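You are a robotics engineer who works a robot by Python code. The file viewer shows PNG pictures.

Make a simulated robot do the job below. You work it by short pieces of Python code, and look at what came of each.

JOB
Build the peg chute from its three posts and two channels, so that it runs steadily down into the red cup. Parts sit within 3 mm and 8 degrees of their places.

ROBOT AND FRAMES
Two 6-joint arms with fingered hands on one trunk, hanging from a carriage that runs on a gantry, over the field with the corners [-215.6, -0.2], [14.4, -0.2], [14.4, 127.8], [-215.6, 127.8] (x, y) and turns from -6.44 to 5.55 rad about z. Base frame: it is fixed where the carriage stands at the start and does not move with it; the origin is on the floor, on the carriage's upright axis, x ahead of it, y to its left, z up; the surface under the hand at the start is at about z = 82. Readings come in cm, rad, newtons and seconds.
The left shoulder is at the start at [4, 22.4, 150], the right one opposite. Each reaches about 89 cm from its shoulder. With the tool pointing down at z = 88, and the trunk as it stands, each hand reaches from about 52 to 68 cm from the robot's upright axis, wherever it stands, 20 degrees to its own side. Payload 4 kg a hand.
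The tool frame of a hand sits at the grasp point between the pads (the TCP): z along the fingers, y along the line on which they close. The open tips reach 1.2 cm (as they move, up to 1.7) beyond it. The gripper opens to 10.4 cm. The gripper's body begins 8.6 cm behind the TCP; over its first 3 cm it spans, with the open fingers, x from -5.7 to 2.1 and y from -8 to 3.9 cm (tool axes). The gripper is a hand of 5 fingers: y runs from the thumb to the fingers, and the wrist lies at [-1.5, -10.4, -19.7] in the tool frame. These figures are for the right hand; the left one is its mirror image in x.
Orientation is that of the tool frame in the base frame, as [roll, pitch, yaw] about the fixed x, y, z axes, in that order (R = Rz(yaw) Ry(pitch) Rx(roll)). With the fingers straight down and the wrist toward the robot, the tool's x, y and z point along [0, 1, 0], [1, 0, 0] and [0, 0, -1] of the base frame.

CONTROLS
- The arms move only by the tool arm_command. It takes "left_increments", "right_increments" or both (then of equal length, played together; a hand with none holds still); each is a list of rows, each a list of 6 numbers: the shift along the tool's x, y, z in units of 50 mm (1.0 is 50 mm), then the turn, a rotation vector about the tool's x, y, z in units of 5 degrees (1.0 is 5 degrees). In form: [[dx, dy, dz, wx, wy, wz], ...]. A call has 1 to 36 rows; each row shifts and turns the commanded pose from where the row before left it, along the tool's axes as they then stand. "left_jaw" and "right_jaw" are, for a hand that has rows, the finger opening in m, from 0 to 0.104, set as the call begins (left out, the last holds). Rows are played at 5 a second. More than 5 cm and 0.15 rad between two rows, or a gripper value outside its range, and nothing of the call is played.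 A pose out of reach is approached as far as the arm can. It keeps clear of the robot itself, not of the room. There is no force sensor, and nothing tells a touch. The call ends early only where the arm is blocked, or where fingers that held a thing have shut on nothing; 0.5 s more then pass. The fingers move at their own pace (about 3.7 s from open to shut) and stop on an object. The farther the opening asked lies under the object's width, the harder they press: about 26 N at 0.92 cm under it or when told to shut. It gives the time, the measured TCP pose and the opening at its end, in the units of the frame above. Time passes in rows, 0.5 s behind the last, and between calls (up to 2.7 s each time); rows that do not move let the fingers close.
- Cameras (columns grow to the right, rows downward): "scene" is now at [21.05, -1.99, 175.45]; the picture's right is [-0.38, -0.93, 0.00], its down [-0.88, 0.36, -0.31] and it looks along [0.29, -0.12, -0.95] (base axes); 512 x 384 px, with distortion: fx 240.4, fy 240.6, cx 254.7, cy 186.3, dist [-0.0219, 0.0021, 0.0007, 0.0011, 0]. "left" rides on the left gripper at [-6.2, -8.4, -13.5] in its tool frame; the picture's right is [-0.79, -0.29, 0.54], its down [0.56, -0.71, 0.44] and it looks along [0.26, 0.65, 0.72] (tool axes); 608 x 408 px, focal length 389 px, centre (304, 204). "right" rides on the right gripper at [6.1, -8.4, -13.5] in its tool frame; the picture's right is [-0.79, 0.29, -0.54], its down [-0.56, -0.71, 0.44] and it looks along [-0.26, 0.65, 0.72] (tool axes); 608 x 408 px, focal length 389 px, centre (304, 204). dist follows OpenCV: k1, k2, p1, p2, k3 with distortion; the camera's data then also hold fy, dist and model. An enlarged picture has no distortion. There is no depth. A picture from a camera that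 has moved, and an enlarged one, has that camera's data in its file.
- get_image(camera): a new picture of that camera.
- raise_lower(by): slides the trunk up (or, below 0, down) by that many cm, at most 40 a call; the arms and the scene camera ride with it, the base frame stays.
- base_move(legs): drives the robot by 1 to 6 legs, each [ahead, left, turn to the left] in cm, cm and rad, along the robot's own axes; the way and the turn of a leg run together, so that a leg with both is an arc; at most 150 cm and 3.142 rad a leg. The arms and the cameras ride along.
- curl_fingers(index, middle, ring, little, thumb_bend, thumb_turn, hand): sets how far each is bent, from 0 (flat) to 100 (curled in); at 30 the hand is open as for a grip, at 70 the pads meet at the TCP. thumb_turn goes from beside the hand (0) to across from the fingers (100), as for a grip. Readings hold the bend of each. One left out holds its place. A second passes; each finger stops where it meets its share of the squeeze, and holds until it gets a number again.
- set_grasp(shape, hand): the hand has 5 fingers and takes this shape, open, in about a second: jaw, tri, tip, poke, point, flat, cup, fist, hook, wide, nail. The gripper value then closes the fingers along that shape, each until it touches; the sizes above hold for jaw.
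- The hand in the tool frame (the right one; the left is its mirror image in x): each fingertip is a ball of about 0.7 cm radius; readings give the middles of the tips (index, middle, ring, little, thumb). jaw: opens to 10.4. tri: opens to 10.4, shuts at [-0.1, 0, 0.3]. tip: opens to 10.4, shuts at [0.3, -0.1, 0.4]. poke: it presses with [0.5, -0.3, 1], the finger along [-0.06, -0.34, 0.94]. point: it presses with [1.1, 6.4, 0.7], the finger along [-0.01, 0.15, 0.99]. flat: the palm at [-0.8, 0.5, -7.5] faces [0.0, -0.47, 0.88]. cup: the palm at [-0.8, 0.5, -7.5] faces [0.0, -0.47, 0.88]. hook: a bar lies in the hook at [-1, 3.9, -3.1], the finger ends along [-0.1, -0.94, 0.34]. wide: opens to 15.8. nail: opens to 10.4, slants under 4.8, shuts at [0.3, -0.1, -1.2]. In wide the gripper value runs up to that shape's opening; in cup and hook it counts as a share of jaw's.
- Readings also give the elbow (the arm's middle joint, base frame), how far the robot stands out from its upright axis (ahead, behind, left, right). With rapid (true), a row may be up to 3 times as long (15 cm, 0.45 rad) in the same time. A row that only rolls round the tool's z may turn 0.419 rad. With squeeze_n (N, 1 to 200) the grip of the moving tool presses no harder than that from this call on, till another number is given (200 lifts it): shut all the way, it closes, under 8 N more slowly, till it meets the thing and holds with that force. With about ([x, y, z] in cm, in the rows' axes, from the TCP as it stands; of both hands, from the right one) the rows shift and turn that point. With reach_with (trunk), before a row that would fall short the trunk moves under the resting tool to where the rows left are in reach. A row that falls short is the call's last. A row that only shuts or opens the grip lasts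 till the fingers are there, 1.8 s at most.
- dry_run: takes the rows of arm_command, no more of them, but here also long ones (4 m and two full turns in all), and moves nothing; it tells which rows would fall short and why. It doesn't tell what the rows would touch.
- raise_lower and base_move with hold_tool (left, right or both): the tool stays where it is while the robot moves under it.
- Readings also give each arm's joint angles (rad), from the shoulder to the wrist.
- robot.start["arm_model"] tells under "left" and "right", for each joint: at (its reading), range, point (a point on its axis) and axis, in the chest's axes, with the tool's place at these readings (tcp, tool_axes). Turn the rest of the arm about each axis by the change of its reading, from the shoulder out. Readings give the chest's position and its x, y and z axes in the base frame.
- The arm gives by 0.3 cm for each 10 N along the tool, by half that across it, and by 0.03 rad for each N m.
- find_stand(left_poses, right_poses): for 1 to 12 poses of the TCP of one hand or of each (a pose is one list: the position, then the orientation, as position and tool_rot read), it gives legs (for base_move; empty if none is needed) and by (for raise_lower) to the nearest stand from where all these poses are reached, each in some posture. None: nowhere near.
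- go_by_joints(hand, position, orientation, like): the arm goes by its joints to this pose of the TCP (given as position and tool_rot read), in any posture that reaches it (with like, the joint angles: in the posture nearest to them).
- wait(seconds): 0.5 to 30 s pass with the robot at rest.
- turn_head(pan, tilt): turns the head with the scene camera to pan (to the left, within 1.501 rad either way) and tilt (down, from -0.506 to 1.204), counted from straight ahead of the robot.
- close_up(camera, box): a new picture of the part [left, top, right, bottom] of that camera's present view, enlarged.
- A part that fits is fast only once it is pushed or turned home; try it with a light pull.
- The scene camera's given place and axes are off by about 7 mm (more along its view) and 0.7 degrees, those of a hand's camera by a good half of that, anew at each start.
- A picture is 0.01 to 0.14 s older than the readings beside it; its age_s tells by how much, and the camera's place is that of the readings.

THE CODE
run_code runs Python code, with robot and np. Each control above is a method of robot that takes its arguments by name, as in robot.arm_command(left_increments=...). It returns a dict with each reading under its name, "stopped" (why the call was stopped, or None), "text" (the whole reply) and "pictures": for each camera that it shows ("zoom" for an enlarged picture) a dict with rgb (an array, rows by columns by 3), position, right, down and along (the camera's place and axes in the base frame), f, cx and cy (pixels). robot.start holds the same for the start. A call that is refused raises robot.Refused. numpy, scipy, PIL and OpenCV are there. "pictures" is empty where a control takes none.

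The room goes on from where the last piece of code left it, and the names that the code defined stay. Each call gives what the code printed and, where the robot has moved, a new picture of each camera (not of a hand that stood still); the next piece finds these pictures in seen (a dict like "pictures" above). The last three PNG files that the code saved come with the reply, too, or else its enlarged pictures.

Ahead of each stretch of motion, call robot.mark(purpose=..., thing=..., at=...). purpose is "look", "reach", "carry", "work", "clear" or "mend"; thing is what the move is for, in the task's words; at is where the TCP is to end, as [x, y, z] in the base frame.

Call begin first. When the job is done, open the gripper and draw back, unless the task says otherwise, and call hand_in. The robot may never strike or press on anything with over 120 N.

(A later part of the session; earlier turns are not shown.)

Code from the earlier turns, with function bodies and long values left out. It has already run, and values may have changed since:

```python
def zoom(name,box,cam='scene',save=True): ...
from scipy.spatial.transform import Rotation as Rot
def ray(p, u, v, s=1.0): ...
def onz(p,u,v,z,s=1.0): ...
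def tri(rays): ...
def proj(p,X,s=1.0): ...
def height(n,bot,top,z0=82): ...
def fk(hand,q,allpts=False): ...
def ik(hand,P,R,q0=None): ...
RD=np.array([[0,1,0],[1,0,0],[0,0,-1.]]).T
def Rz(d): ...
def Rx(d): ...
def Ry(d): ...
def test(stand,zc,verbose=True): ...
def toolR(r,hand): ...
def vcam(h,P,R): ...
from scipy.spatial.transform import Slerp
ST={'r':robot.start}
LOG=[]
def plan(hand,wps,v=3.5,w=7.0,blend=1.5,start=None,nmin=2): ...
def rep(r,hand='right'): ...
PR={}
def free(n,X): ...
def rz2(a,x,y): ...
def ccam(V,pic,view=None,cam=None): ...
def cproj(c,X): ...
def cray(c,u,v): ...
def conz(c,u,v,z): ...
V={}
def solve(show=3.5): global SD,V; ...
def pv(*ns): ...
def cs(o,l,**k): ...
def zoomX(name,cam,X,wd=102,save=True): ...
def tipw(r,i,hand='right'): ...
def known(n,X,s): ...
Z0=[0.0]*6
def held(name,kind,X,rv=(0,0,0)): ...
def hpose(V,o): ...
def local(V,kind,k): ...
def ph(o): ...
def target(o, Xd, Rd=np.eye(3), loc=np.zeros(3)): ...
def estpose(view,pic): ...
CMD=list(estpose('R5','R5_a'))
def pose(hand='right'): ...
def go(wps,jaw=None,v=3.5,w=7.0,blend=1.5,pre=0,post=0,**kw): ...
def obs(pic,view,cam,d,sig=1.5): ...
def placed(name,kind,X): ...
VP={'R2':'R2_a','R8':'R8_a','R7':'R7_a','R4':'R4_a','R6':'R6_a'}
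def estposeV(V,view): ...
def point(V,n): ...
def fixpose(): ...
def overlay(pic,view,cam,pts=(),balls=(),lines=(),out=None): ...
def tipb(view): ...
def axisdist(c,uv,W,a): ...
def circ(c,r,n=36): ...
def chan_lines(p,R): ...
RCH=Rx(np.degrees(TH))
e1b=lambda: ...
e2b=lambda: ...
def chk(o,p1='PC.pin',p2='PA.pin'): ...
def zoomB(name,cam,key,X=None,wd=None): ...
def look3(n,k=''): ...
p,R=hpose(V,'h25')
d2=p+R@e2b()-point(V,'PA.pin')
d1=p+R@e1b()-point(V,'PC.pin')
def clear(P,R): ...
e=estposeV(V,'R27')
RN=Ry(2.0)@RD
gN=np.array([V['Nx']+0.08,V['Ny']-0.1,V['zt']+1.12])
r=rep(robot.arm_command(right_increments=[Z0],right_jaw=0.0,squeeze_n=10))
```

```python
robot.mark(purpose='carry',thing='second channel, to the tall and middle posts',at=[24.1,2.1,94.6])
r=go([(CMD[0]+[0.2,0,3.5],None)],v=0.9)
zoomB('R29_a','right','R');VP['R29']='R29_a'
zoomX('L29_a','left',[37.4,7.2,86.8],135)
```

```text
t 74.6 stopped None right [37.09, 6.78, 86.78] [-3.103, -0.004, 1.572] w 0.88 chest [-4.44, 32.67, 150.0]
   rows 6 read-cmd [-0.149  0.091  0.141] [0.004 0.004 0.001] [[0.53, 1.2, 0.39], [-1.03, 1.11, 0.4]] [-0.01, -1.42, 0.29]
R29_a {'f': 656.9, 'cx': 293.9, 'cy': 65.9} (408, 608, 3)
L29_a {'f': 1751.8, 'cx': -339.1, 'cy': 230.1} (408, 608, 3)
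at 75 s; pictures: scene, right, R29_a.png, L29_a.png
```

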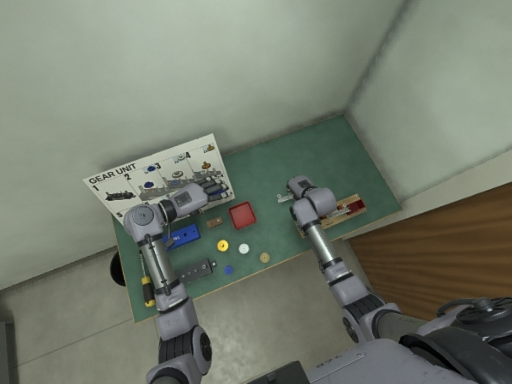

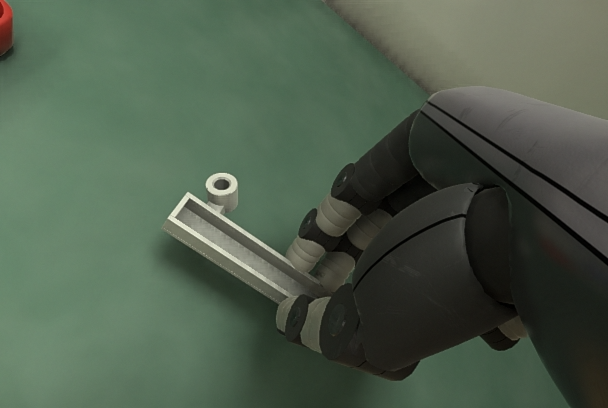

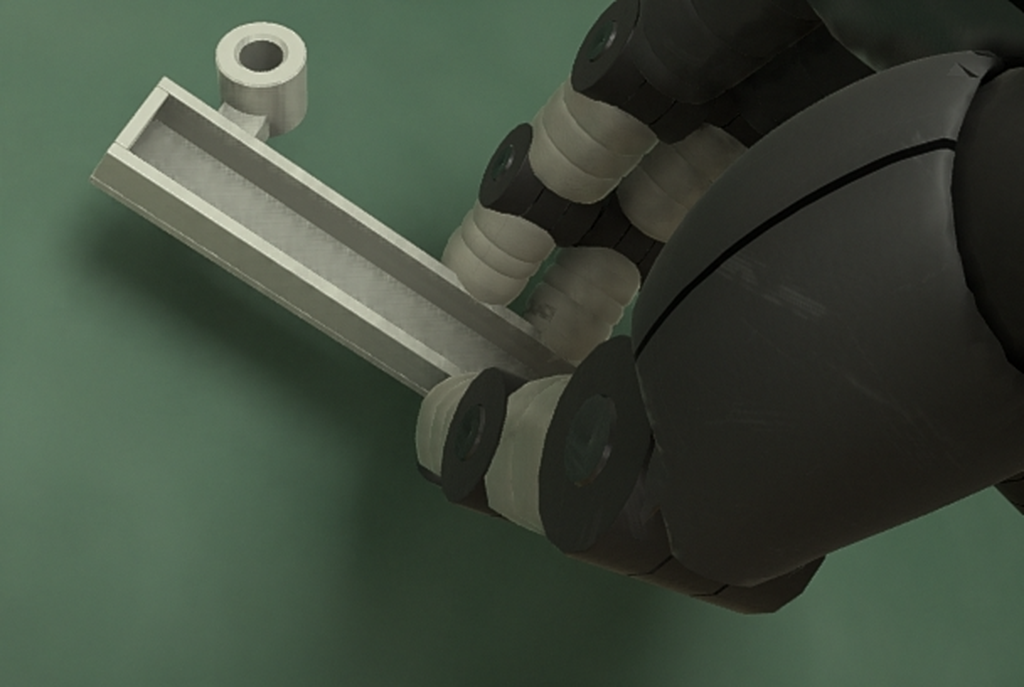

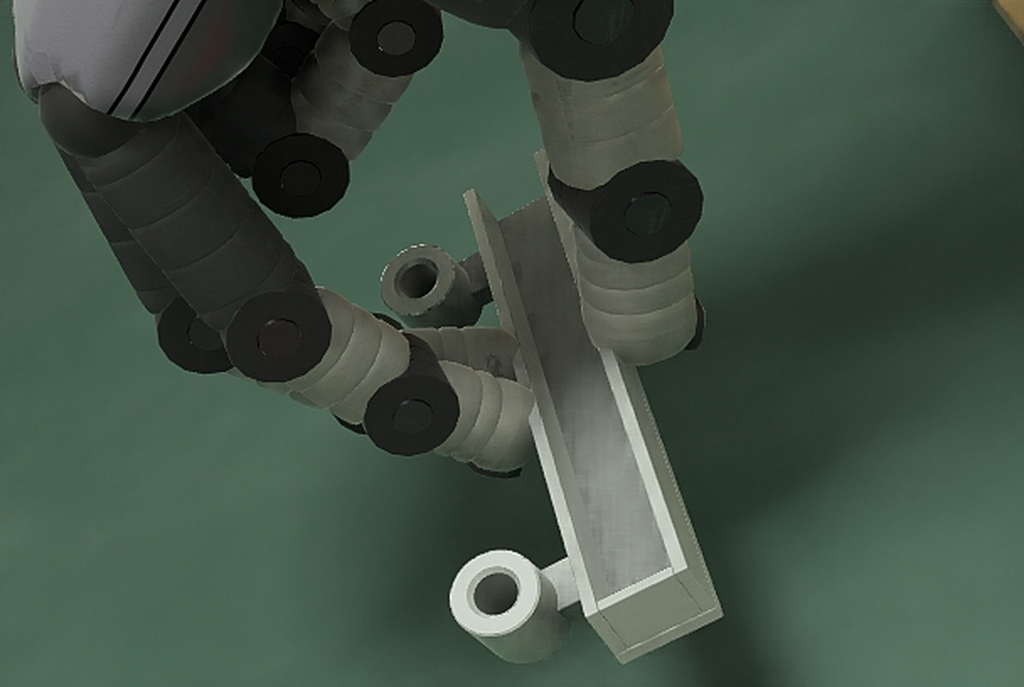

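```python
held('h29','ch',[37,6.8,85.5])
obs('R29_a','R29','right',{**cs('h29','t',FL=(164,76),NL=(110,147)),**cs('h29','b',NL=(90,179)),'h29.e1':(261,54)})
obs('L29_a','L24','left',{**cs('h29','t',FL=(586,617),NL=(688,567),FR=(463,192)),**cs('h29','b',FL=(622,665),NL=(724,616)),'h29.e1':(495,592),'h29.e2':(416,279)})
obs('L29_a','L24','left',{'tip.R29.4':(640,307)},4)
solve();ph('h29');e=estposeV(V,'R29');print(e[0],CMD[0],Rot.from_matrix(e[1]@CMD[1].T).as_rotvec())
CMD[:]=list(e)
T=target('h29',point(V,'PB.pin')+[0,0,0.9],RCH,e1b());print(T[0],Rot.from_matrix(T[1]).as_euler('xyz'))
Rm=Slerp([0,1],Rot.from_matrix([CMD[1],T[1]]))([0.15,0.85]).as_matrix()
wps=[(CMD[0]+[0,-0.5,6],Rm[0]),(T[0]+[8,1,2.0],Rm[1]),(T[0]+[4.5,0.4,2.3],T[1]),(T[0]+[0,0,2.2],T[1]),T]
rows,tr=plan('right',wps,v=2.5,w=4,blend=1.0);print(tr)
t=robot.dry_run(right_increments=rows)['text'];print(t)
if t.startswith('every row'):
    r=go(wps,v=2.5,w=4,blend=1.0)
    look3(30,'u')
```

```text
rms 0.7200308470902561
h29 pos [36.906  6.879 85.426] rot [-0.58   2.468 -1.426] ± [0.163 0.564 0.133]
[37.007  6.816 86.759] [37.239  6.689 86.639] [0.005 0.004 0.002]
[24.114  1.958 97.182] [ 3.124 -0.477  1.601]
[[37.007  6.751 87.541]
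 [37.007  6.621 89.105]
 [36.989  6.417 91.43 ]
 [36.549  6.008 93.283]
 [35.616  5.362 94.585]
 [34.652  4.7   95.851]
 [33.687  4.038 97.117]
 [32.706  3.379 98.369]
 [31.201  2.824 99.207]
 [28.947  2.436 99.427]
 [26.613  2.181 99.435]
 [24.593  2.001 99.066]
 [24.149  1.961 97.933]
 [24.114  1.958 97.182]]
every row is in reach
right fingertips at the last pose, as now bent (base frame): [[25.5, 2.7, 97.1], [25.4, 1.3, 96.3], [23.8, -3.4, 101.8], [23.7, -5.1, 101.5], [22.9, 2.1, 96.8]]
t 77.9 stopped None right [24.21, 1.98, 97.35] [3.123, -0.476, 1.599] w 0.87 chest [-4.44, 32.67, 150.0]
   rows 14 read-cmd [0.096 0.022 0.168] [-0.001 -0.001 -0.003] [[0.59, 1.12, 0.47], [-1.03, 1.11, 0.4]] [-0.01, -1.42, 0.29]
R30_a {'f': 656.9, 'cx': 293.9, 'cy': 65.9} (408, 608, 3)
L30_a {'f': 1576.1, 'cx': -544.4, 'cy': 783.2} (408, 608, 3)
S30_a {'f': 2356.9, 'cx': -406.0, 'cy': -30.0} (384, 512, 3)
at 78 s; pictures: scene, right, R30_a.png, L30_a.png, S30_a.png
```

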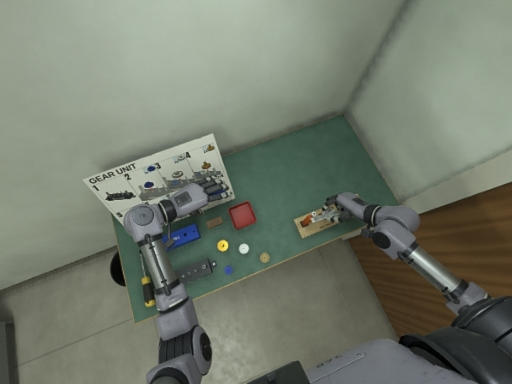

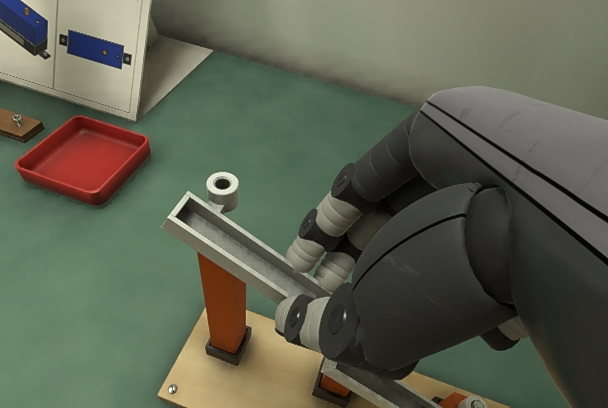

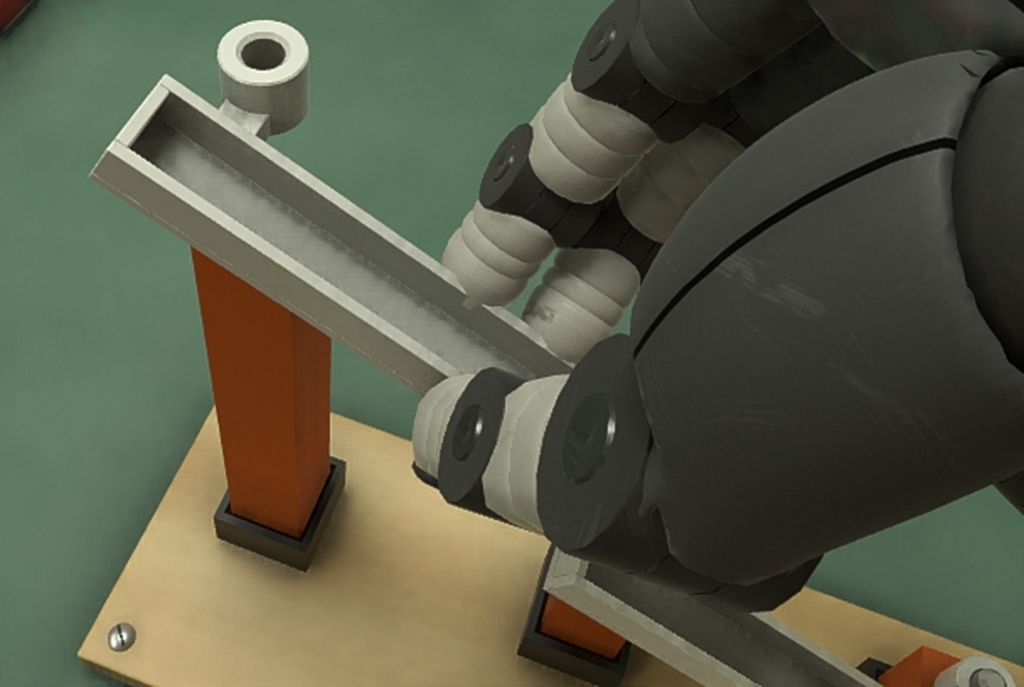

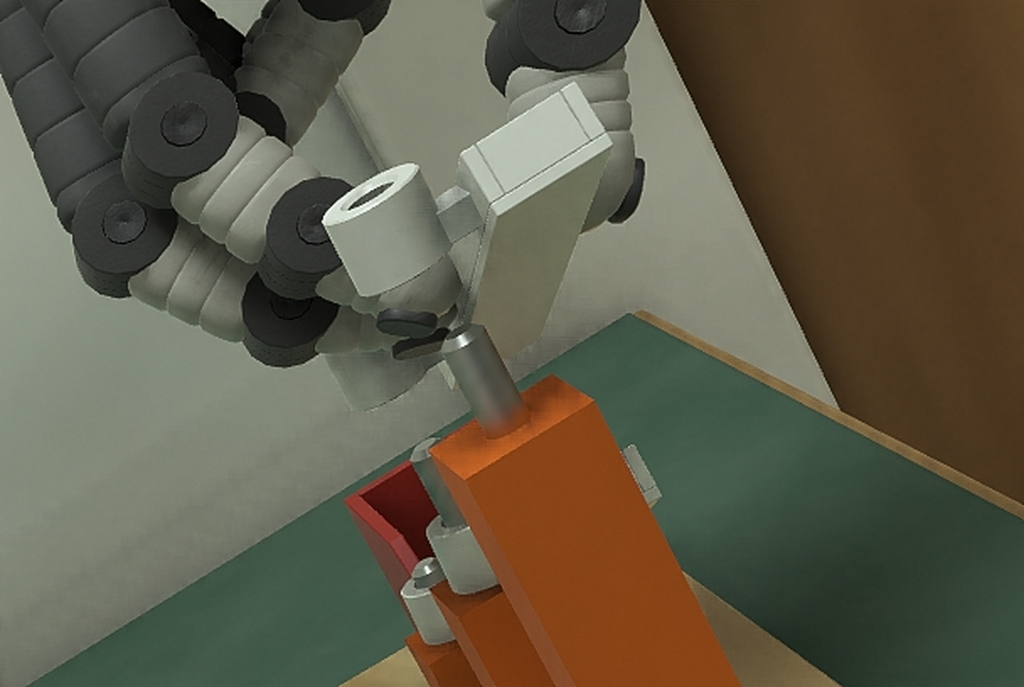

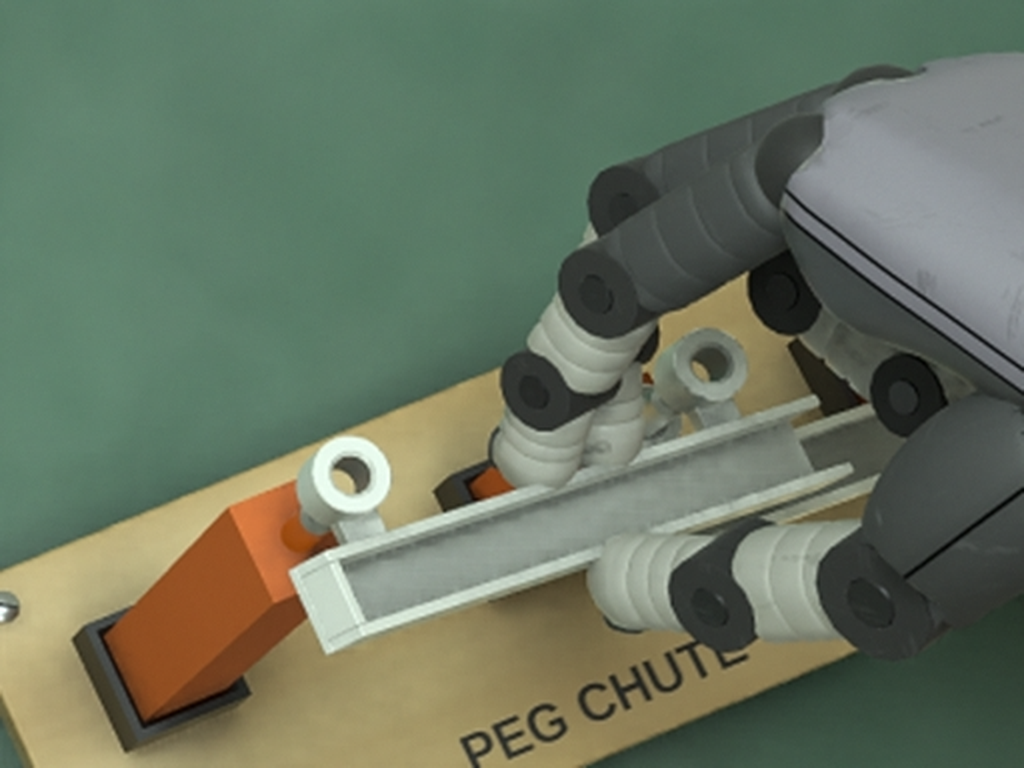

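```python
held('h30','ch',[24,2.6,96],(26.6,0,0))
placed('PC2','C',list(hpose(V,'PC')[0]));PR['PC2_p2']=(V['PC_p2'],0.03)
for i in (0,1):PR[f'PC2_a{i}']=(0,0.3);PR[f'PC2_p{i}']=(V[f'PC_p{i}'],0.03)
obs('R30_a','R30','right',{**cs('h30','t',FL=(165,73),NL=(110,144)),**cs('h30','b',NL=(89,177)),'h30.e1':(263,52),**cs('s1','t',NL=(215,515),FR=(346,461)),**cs('s1','b',NL=(215,537),NR=(305,572)),**cs('s2','b',NL=(515,653)),'scNL':(121,637)})
obs('L30_a','L24','left',{**cs('h30','t',NL=(575,81),FL=(458,154)),**cs('h30','b',NL=(614,143),FL=(496,217)),'h30.e1':(371,195),**cs('PB','t',FL=(465,480),NL=(595,400),NR=(554,373),FR=(429,450)),**cs('PC2','t',FR=(430,589),FL=(458,617))})
obs('S30_a','S24','scene',{'h30.e1':(351,475),'h30.e2':(711,365),**cs('h30','b',FL=(288,572),NL=(327,655)),**cs('h30','t',FR=(815,395),NR=(855,471)),**cs('PB','t',FL=(228,508),NL=(273,603)),**cs('s1','b',FL=(71,641),NL=(126,754))},2.5)
solve();e=estposeV(V,'R30');print(e[0],CMD[0]);ph('PC2');print(point(V,'PC2.pin'),point(V,'PB.pin'));chk('h30','PB.pin','PC2.pin')
overlay('L30_a','L24','left',lines=chan_lines(*hpose(V,'h30')),pts=[point(V,'PC2.pin'),point(V,'PB.pin')])
```

```text
rms 0.7216555097881745
[24.254  1.915 97.371] [24.114  1.958 97.182]
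PC2 pos [25.827 -1.235 83.002] rot [ 0.071 -0.048 -0.717] ± [0.279 0.216 1.031]
[25.818 -1.248 93.408] [25.811  6.75  97.518]
rot err deg [ 0.57  -0.246 -1.026] e1b-pin [ 0.182 -0.088  1.177] e2b-pin [ 0.049 -0.04   1.212]
at 78 s; pictures: L30_a_o.png
```

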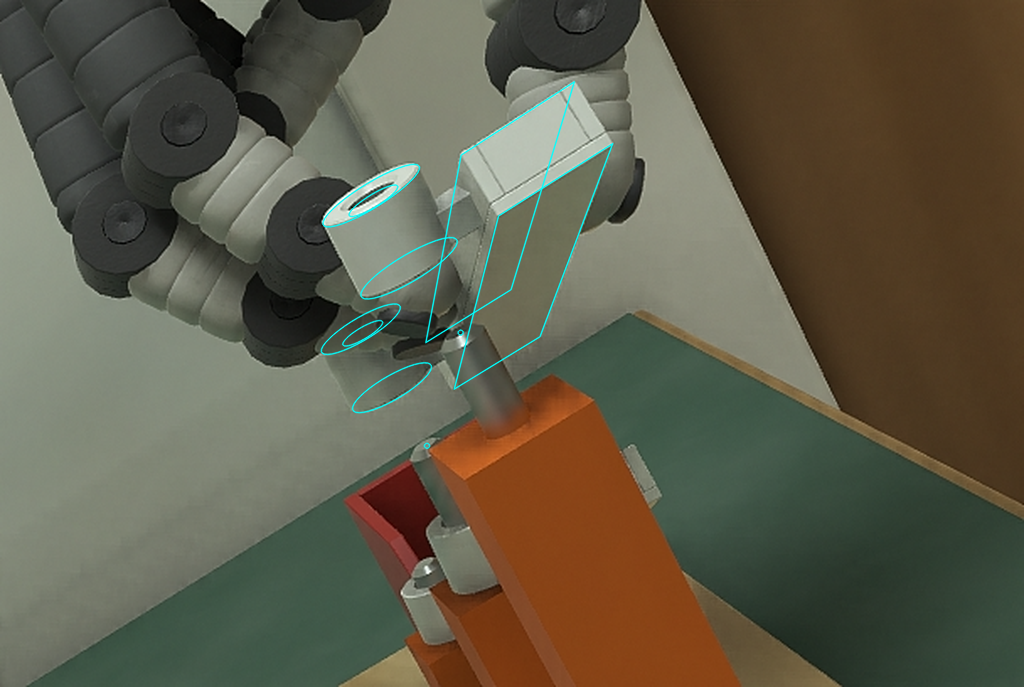

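```python
CMD[:]=list(e)
r=go([target('h30',point(V,'PB.pin')+[0,0,0.2],RCH,e1b())],v=0.5,w=2)
look3(31,'u')
```

```text
t 79.1 stopped None right [24.25, 2.19, 96.28] [3.131, -0.462, 1.615] w 0.87 chest [-4.43, 32.69, 150.0]
   rows 4 read-cmd [ 0.099  0.23  -0.169] [-0.004  0.003  0.004] [[0.59, 1.12, 0.47], [-1.03, 1.11, 0.4]] [-0.01, -1.42, 0.29]
R31_a {'f': 656.9, 'cx': 293.9, 'cy': 65.9} (408, 608, 3)
L31_a {'f': 1576.1, 'cx': -544.4, 'cy': 783.2} (408, 608, 3)
S31_a {'f': 2356.9, 'cx': -406.0, 'cy': -30.0} (384, 512, 3)
at 79 s; pictures: scene, right, R31_a.png, L31_a.png, S31_a.png
```

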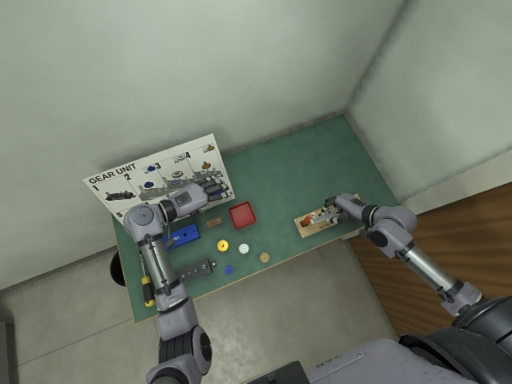

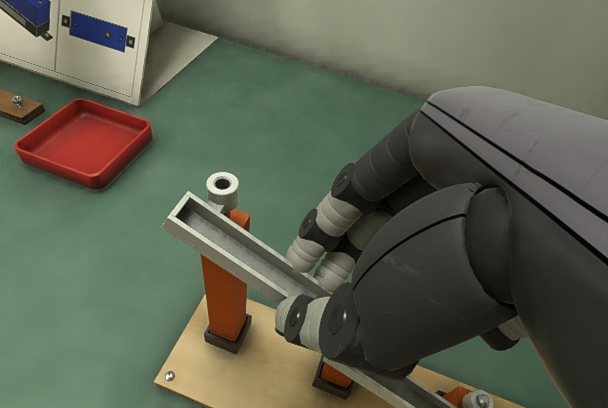

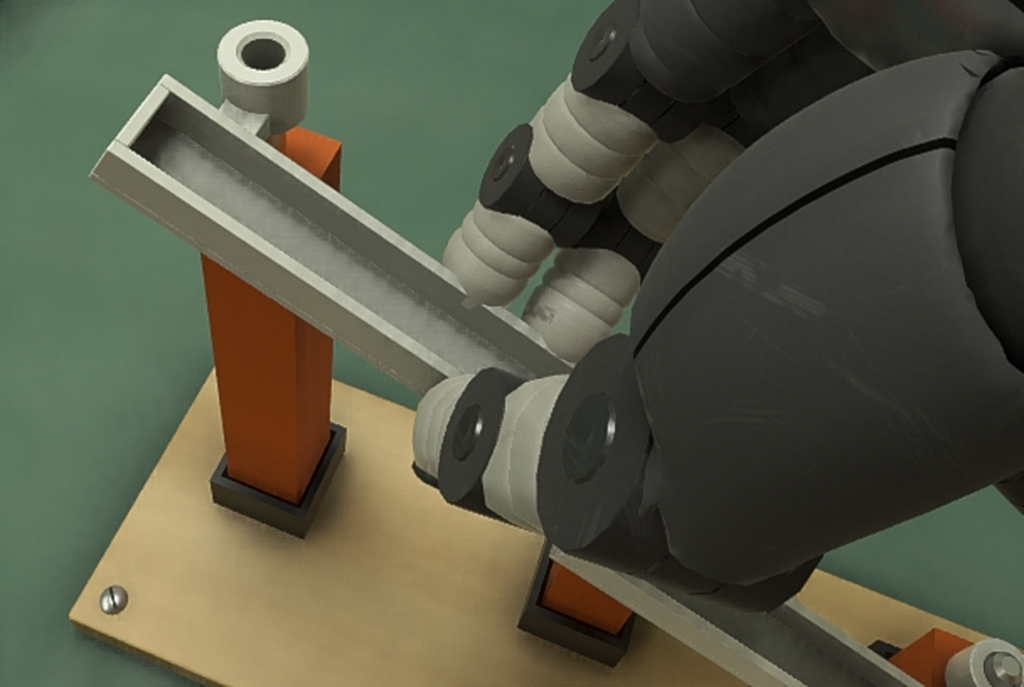

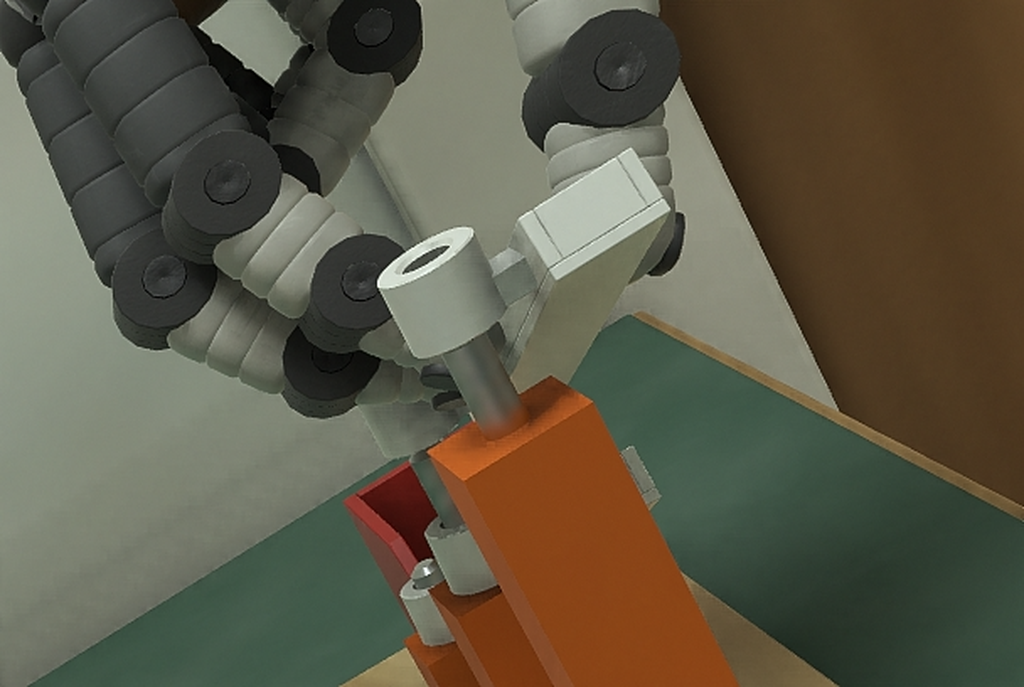

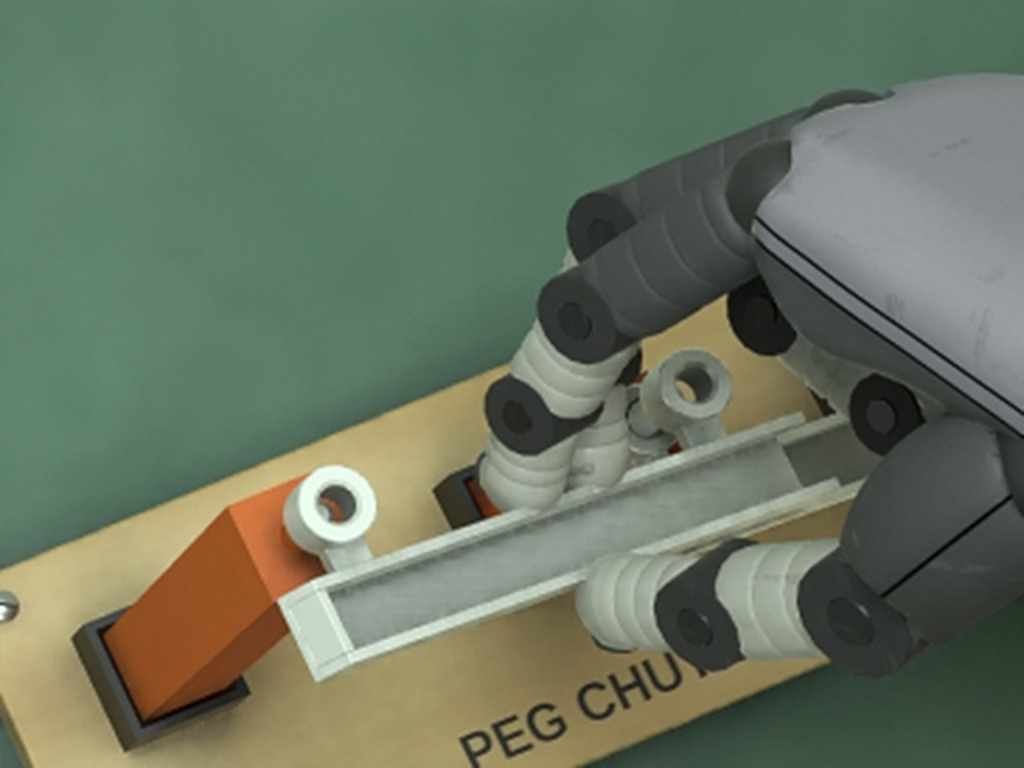

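```python
held('h31','ch',[24,2.6,95],(26.6,0,0))
obs('R31_a','R31','right',{**cs('h31','t',FL=(165,73),NL=(110,144)),**cs('h31','b',NL=(89,177)),'h31.e1':(263,52),**cs('s1','t',NL=(210,480),FR=(347,428)),**cs('s1','b',NL=(211,502),NR=(303,538)),**cs('s2','b',NL=(517,627),NR=(612,666)),'scNL':(113,600),**cs('PB','t',FR=(343,143))})
obs('L31_a','L24','left',{**cs('h31','t',NL=(633,147),FL=(517,218)),**cs('h31','b',NL=(673,208),FL=(555,280)),'h31.e1':(426,257)})
obs('S31_a','S24','scene',{'h31.e1':(336,503),'h31.e2':(696,384),**cs('h31','b',FL=(276,599),NL=(317,681)),**cs('h31','t',FR=(801,410),NR=(841,486))},2.5)
solve();e=estposeV(V,'R31');print(e[0],CMD[0]);chk('h31','PB.pin','PC2.pin')
```

```text
rms 0.723253046250874
[24.212  2.217 96.145] [24.151  1.96  96.449]
rot err deg [-0.359 -0.203 -0.033] e1b-pin [-0.05  -0.009  0.011] e2b-pin [-0.048 -0.028  0.177]
at 79 s; pictures: none, as the robot has not moved
```

```python
CMD[:]=list(e)
robot.mark(purpose='work',thing='second channel slid onto the pins',at=[float(x) for x in CMD[0]+[0.03,0,-1.72]])
r=go([(CMD[0]+[0.03,0,-1.72],None)],v=0.4)
look3(32,'u')
```

```text
t 80.7 stopped None right [24.39, 2.04, 94.45] [3.131, -0.462, 1.615] w 0.84 chest [-4.43, 32.67, 150.01]
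   rows 7 read-cmd [ 0.148 -0.177  0.025] [0.001 0.    0.001] [[0.59, 1.12, 0.47], [-1.03, 1.11, 0.4]] [0.13, -1.44, 0.32]
R32_a {'f': 656.9, 'cx': 293.9, 'cy': 65.9} (408, 608, 3)
L32_a {'f': 1576.1, 'cx': -544.4, 'cy': 783.2} (408, 608, 3)
S32_a {'f': 2356.9, 'cx': -406.0, 'cy': -30.0} (384, 512, 3)
at 81 s; pictures: scene, right, R32_a.png, L32_a.png, S32_a.png
```

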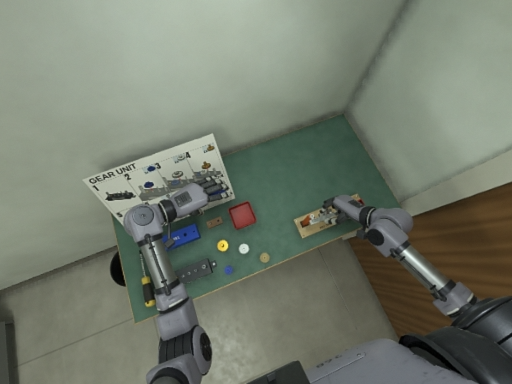

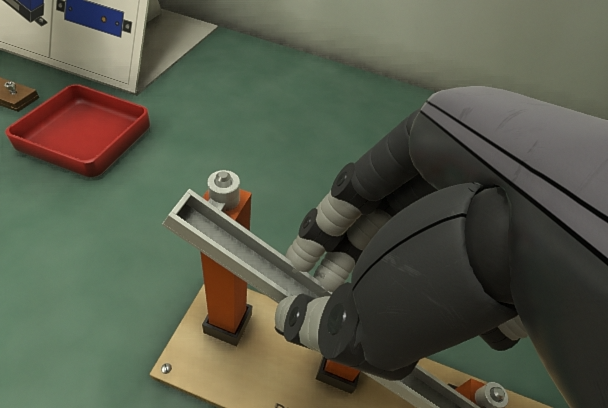

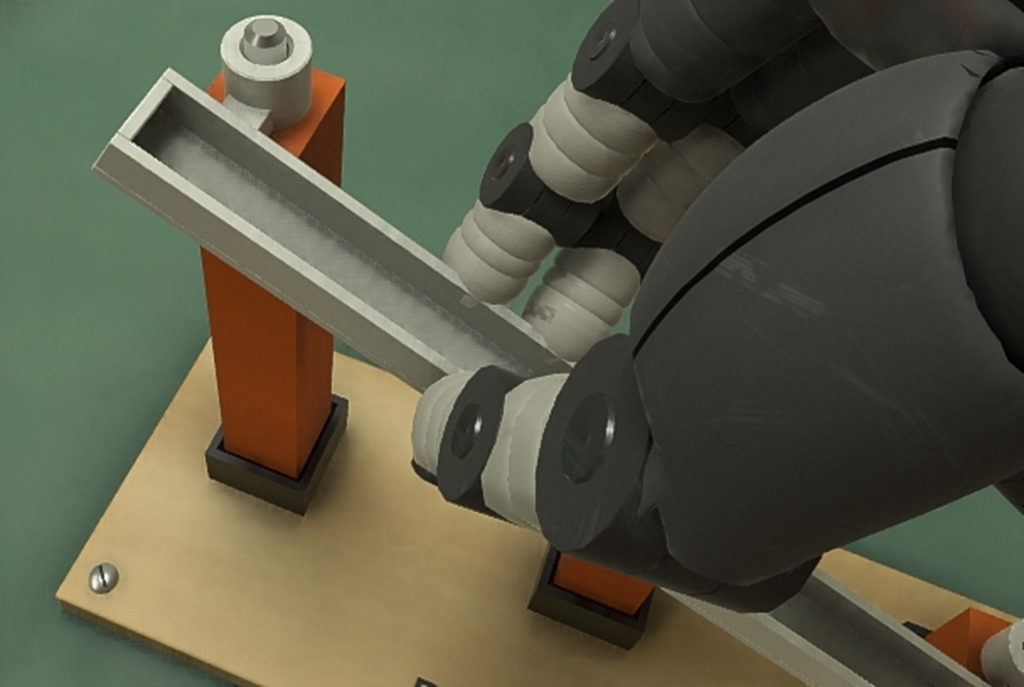

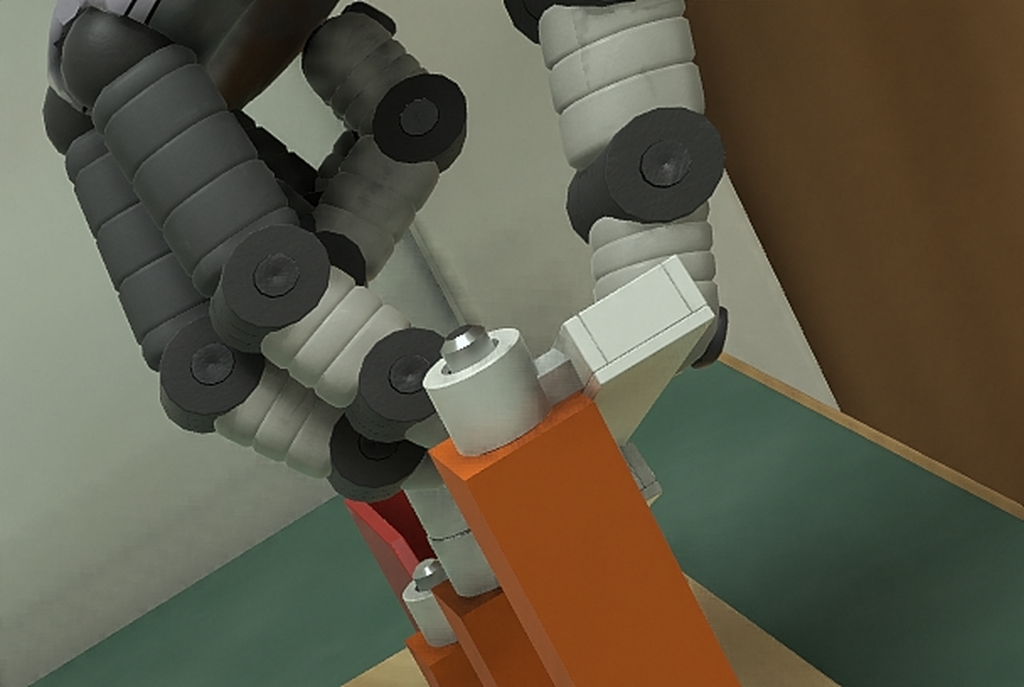

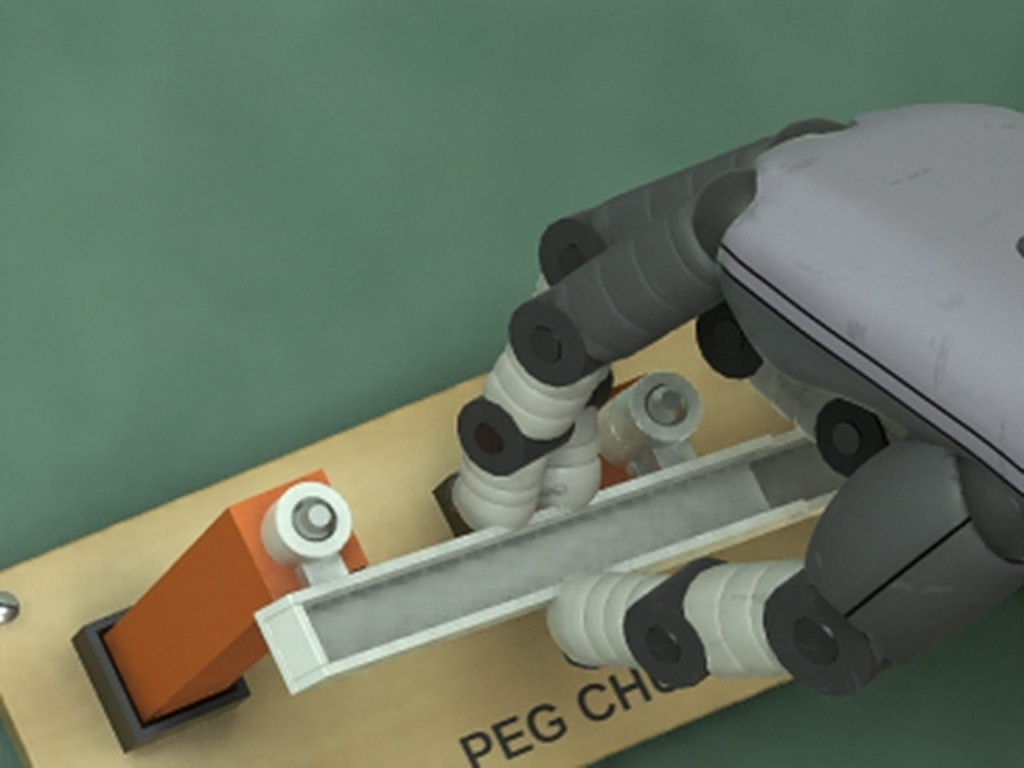

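```python
endP=np.array([22.0,-7.0,107.0])
wps=[(CMD[0]+[0,-1.5,5],None),(endP,Rx(12)@RD)]
rows,tr=plan('right',wps,v=2.5,w=5,blend=1.0);t=robot.dry_run(right_increments=rows)['text'];print(t)
if not t.startswith('every row'):
    endP=np.array([27.0,-7.0,106.0]);wps=[(CMD[0]+[0,-1.5,5],None),(endP,Rx(12)@RD)]
    rows,tr=plan('right',wps,v=2.5,w=5,blend=1.0);t=robot.dry_run(right_increments=rows)['text'];print(t)
if t.startswith('every row'):
    robot.mark(purpose='clear',thing='second channel',at=[float(x) for x in endP])
    r=rep(robot.arm_command(right_increments=[Z0],right_jaw=0.04))
    r=go(wps,v=2.5,w=5,blend=1.0,jaw=8)
    zoomX('R33_a','right',[25,2,91],300);VP['R33']='R33_a'
    zoomX('L33_a','left',[25,2,91],190)
    zoomX('S33_a','scene',[24.5,-3,90],78)
```

```text
right hand would fall short: row 6, 7, 8, 9 (row 6: the arm can't take that pose from this posture; short by 0.7 cm and 0.017 rad; the last pose is in reach with the trunk moved by 10.0 cm; with reach_with the robot looks for a place from which the rows are in reach)
right fingertips at the last pose, as now bent (base frame): [[23.1, -6.5, 106.8], [23.1, -8.1, 106.5], [21.5, -11.2, 112.9], [21.3, -12.9, 113.1], [20.6, -7.0, 106.8]]
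right hand would fall short: row 8, 9 (row 8: the arm can't take that pose from this posture; short by 1.4 cm and 0.035 rad; the last pose is in reach with the trunk moved by 5.0 cm; with reach_with the robot looks for a place from which the rows are in reach)
right fingertips at the last pose, as now bent (base frame): [[28.1, -6.5, 105.8], [28.1, -8.1, 105.5], [26.5, -11.2, 111.9], [26.3, -12.9, 112.1], [25.6, -7.0, 105.8]]
at 81 s; pictures: scene
```

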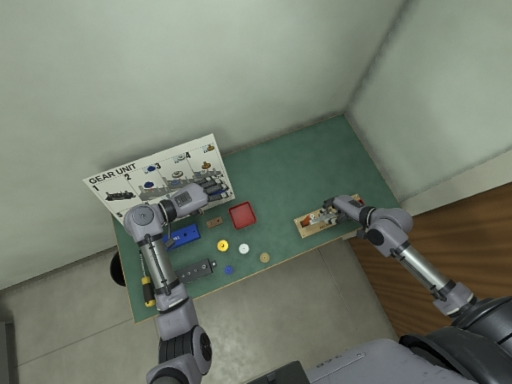

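```python
for endP,Re in [([27,-6,107],RD),([31,-6,107],RD),([36,-5,108],RD)]:
    endP=np.array(endP,float);wps=[(CMD[0]+[0,-1.0,4.5],None),(endP,Re)]
    rows,tr=plan('right',wps,v=2.5,w=6,blend=1.0);t=robot.dry_run(right_increments=rows)['text'];print(endP,t[:200])
    if t.startswith('every row'):break
if t.startswith('every row'):
    robot.mark(purpose='clear',thing='second channel',at=[float(x) for x in endP])
    r=rep(robot.arm_command(right_increments=[Z0],right_jaw=0.04))
    r=go(wps,v=2.5,w=6,blend=1.0,jaw=8)
    zoomX('R33_a','right',[25,2,91],400);VP['R33']='R33_a'
    zoomX('L33_a','left',[25,2,91],190)
    zoomX('S33_a','scene',[24.5,-3,90],78)
```

```text
[ 27.  -6. 107.] every row is in reach
right fingertips at the last pose, as now bent (base frame): [[28.1, -5.6, 106.7], [28.1, -7.2, 106.7], [26.4, -8.9, 113.6], [26.2, -10.5, 114.1], [25.6, -6.1, 106.7]]
t 82.3 stopped None right [24.2, 1.96, 94.46] [3.131, -0.462, 1.615] w 3.87 chest [-4.43, 32.67, 150.0]
t 84.6 stopped None right [26.89, -6.25, 106.96] [3.138, -0.001, 1.575] w 8.19 chest [-4.45, 32.69, 150.04]
   rows 9 read-cmd [-0.11 -0.25 -0.04] [ 0.001 -0.004  0.004] [[0.93, 4.53, 0.38], [-0.97, 4.69, 0.41]] [-0.02, -4.79, 0.28]
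R33_a {'f': 591.3, 'cx': 462.1, 'cy': 97.9} (408, 608, 3)
L33_a {'f': 1244.8, 'cx': -364.8, 'cy': 561.9} (408, 608, 3)
S33_a {'f': 1567.8, 'cx': -251.1, 'cy': 51.0} (384, 512, 3)
at 85 s; pictures: scene, right, R33_a.png, L33_a.png, S33_a.png
```

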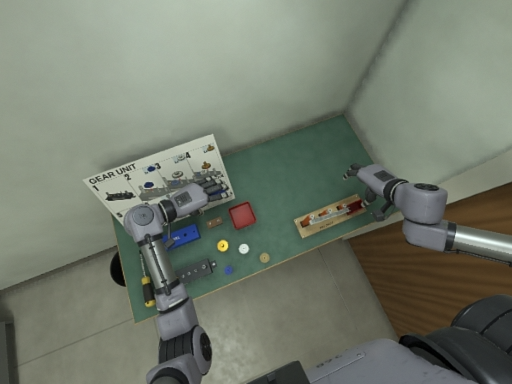

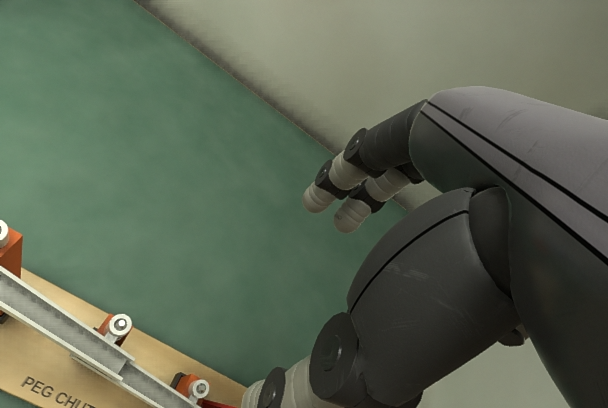

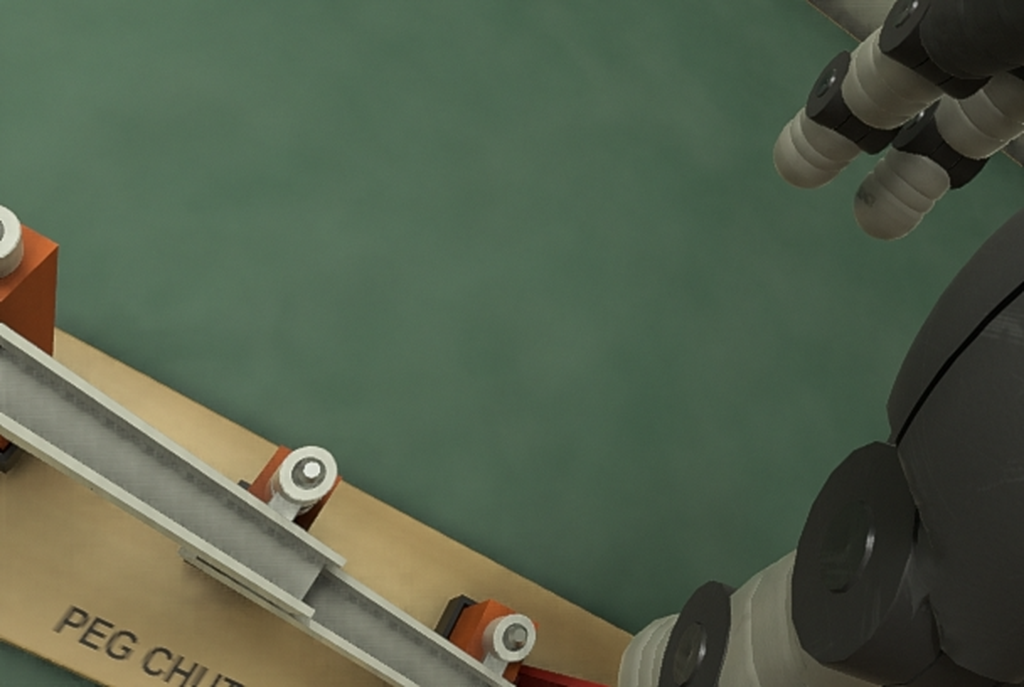

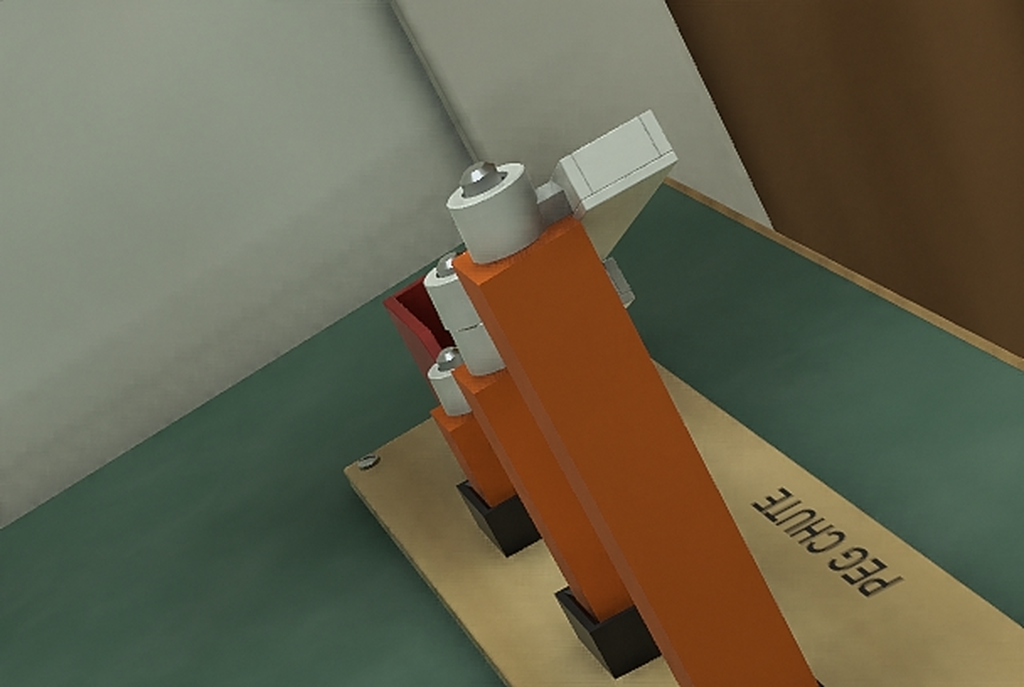

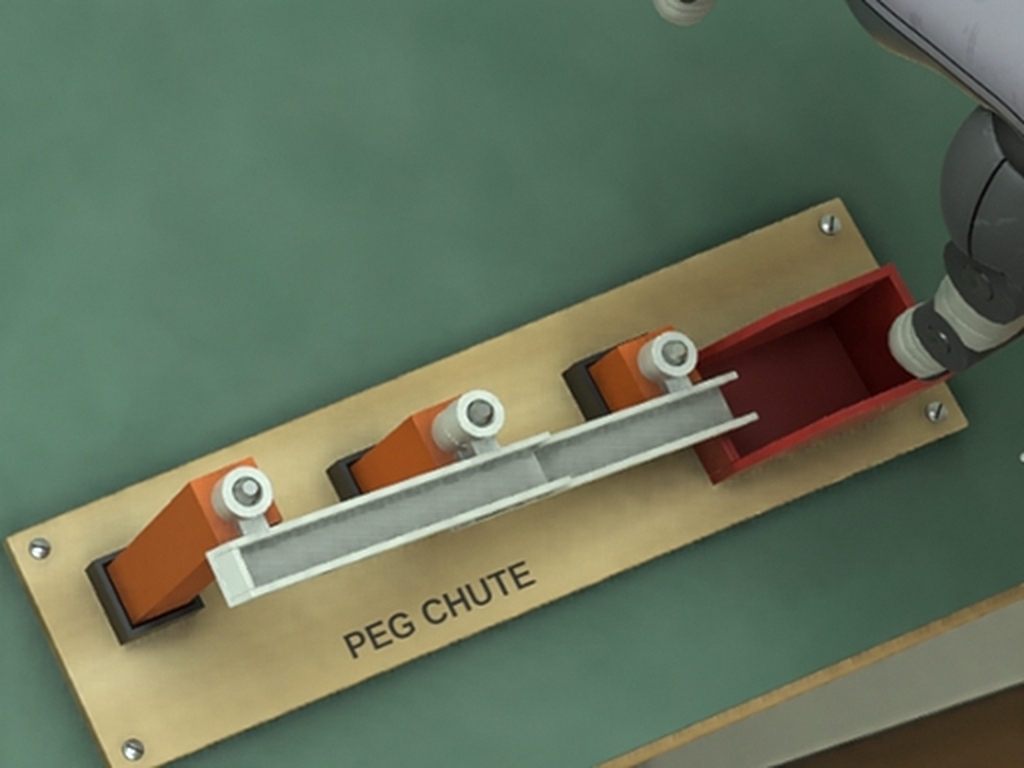

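```python
print(ST['r']['right_elbow'],ST['r']['stands out'],ST['r']['right_joint angles'])
print('most outward',min(r['robot x, y, heading'][1]-r['stands out'][3] for r in LOG[1:]))
held('U','ch',[24,2.6,93.3],(26.6,0,0));held('D','ch',[24,-5.3,88.2],(26.6,0,0))
obs('L33_a','L33','left',{**cs('U','t',NL=(651,109),FL=(557,163)),**cs('U','b',NL=(679,160),FL=(584,214)),**cs('D','t',NL=(612,256)),**cs('D','b',NL=(636,298)),**cs('s2','t',FR=(554,593)),**cs('s2','b',FL=(616,679)),**cs('s3','t',FR=(456,486)),**cs('s3','b',FL=(507,557)),'scFR':(368,461)})
obs('S33_a','S33','scene',{'U.e1':(247,491),'U.e2':(480,413),'D.e2':(675,353),**cs('U','b',FL=(204,554),NL=(229,608)),**cs('U','t',FR=(549,432),NR=(574,482)),**cs('D','t',FR=(736,371),NR=(760,418)),'scFL':(39,548),'scNL':(133,750),'scFR':(829,225),'scNR':(936,411),**cs('s1','b',FL=(85,570),NL=(122,645))},2)
obs('R33_a','R33','right',{'U.e2':(308,473),'D.e2':(514,637),**cs('U','t',FR=(347,560),NR=(309,619)),**cs('s3','t',FL=(463,595))},2)
solve()
for o,s,h in(('U','s1','Bh'),('D','s2','Ch')):
    p,R=hpose(V,o);c=point(V,s+'.b.c');c[2]=V['PB_p2']+V[h];ideal=c-RCH@e1b()
    print(o,'offset cm',p-ideal,'deg',np.degrees(Rot.from_matrix(R@RCH.T).as_rotvec()))
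pts=[]
for s,h in(('s1','Bh'),('s2','Ch'),('s3','Ah')):
    c=point(V,s+'.b.c');c[2]=V['PB_p2']+V[h];pts+=[c+[.9,.9,0],c+[.9,-.9,0]]
zoomX('L34_a','left',[25,2,92.5],120)
overlay('L34_a','L33','left',pts=pts,out='L34_a.png')
zoom('S34_all',[80,100,420,340])
```

```text
[-8.05, -21.95, 141.39] [52.0, 10.6, 28.5, 62.8] [-0.96, 1.243, 0.0, 2.25, -0.061, -0.667, 1.29]
most outward -30.25
rms 0.7155391499424555
U offset cm [ 0.038  0.04  -0.066] deg [-0.207 -2.27  -1.387]
D offset cm [0.039 0.079 0.059] deg [-0.725 -2.169 -1.225]
L34_a {'f': 1971.0, 'cx': -785.8, 'cy': 828.0} (408, 608, 3)
S34_all {'f': 355.5, 'cx': 264.0, 'cy': 141.0} (384, 512, 3)
at 85 s; pictures: L34_a.png, S34_all.png
```

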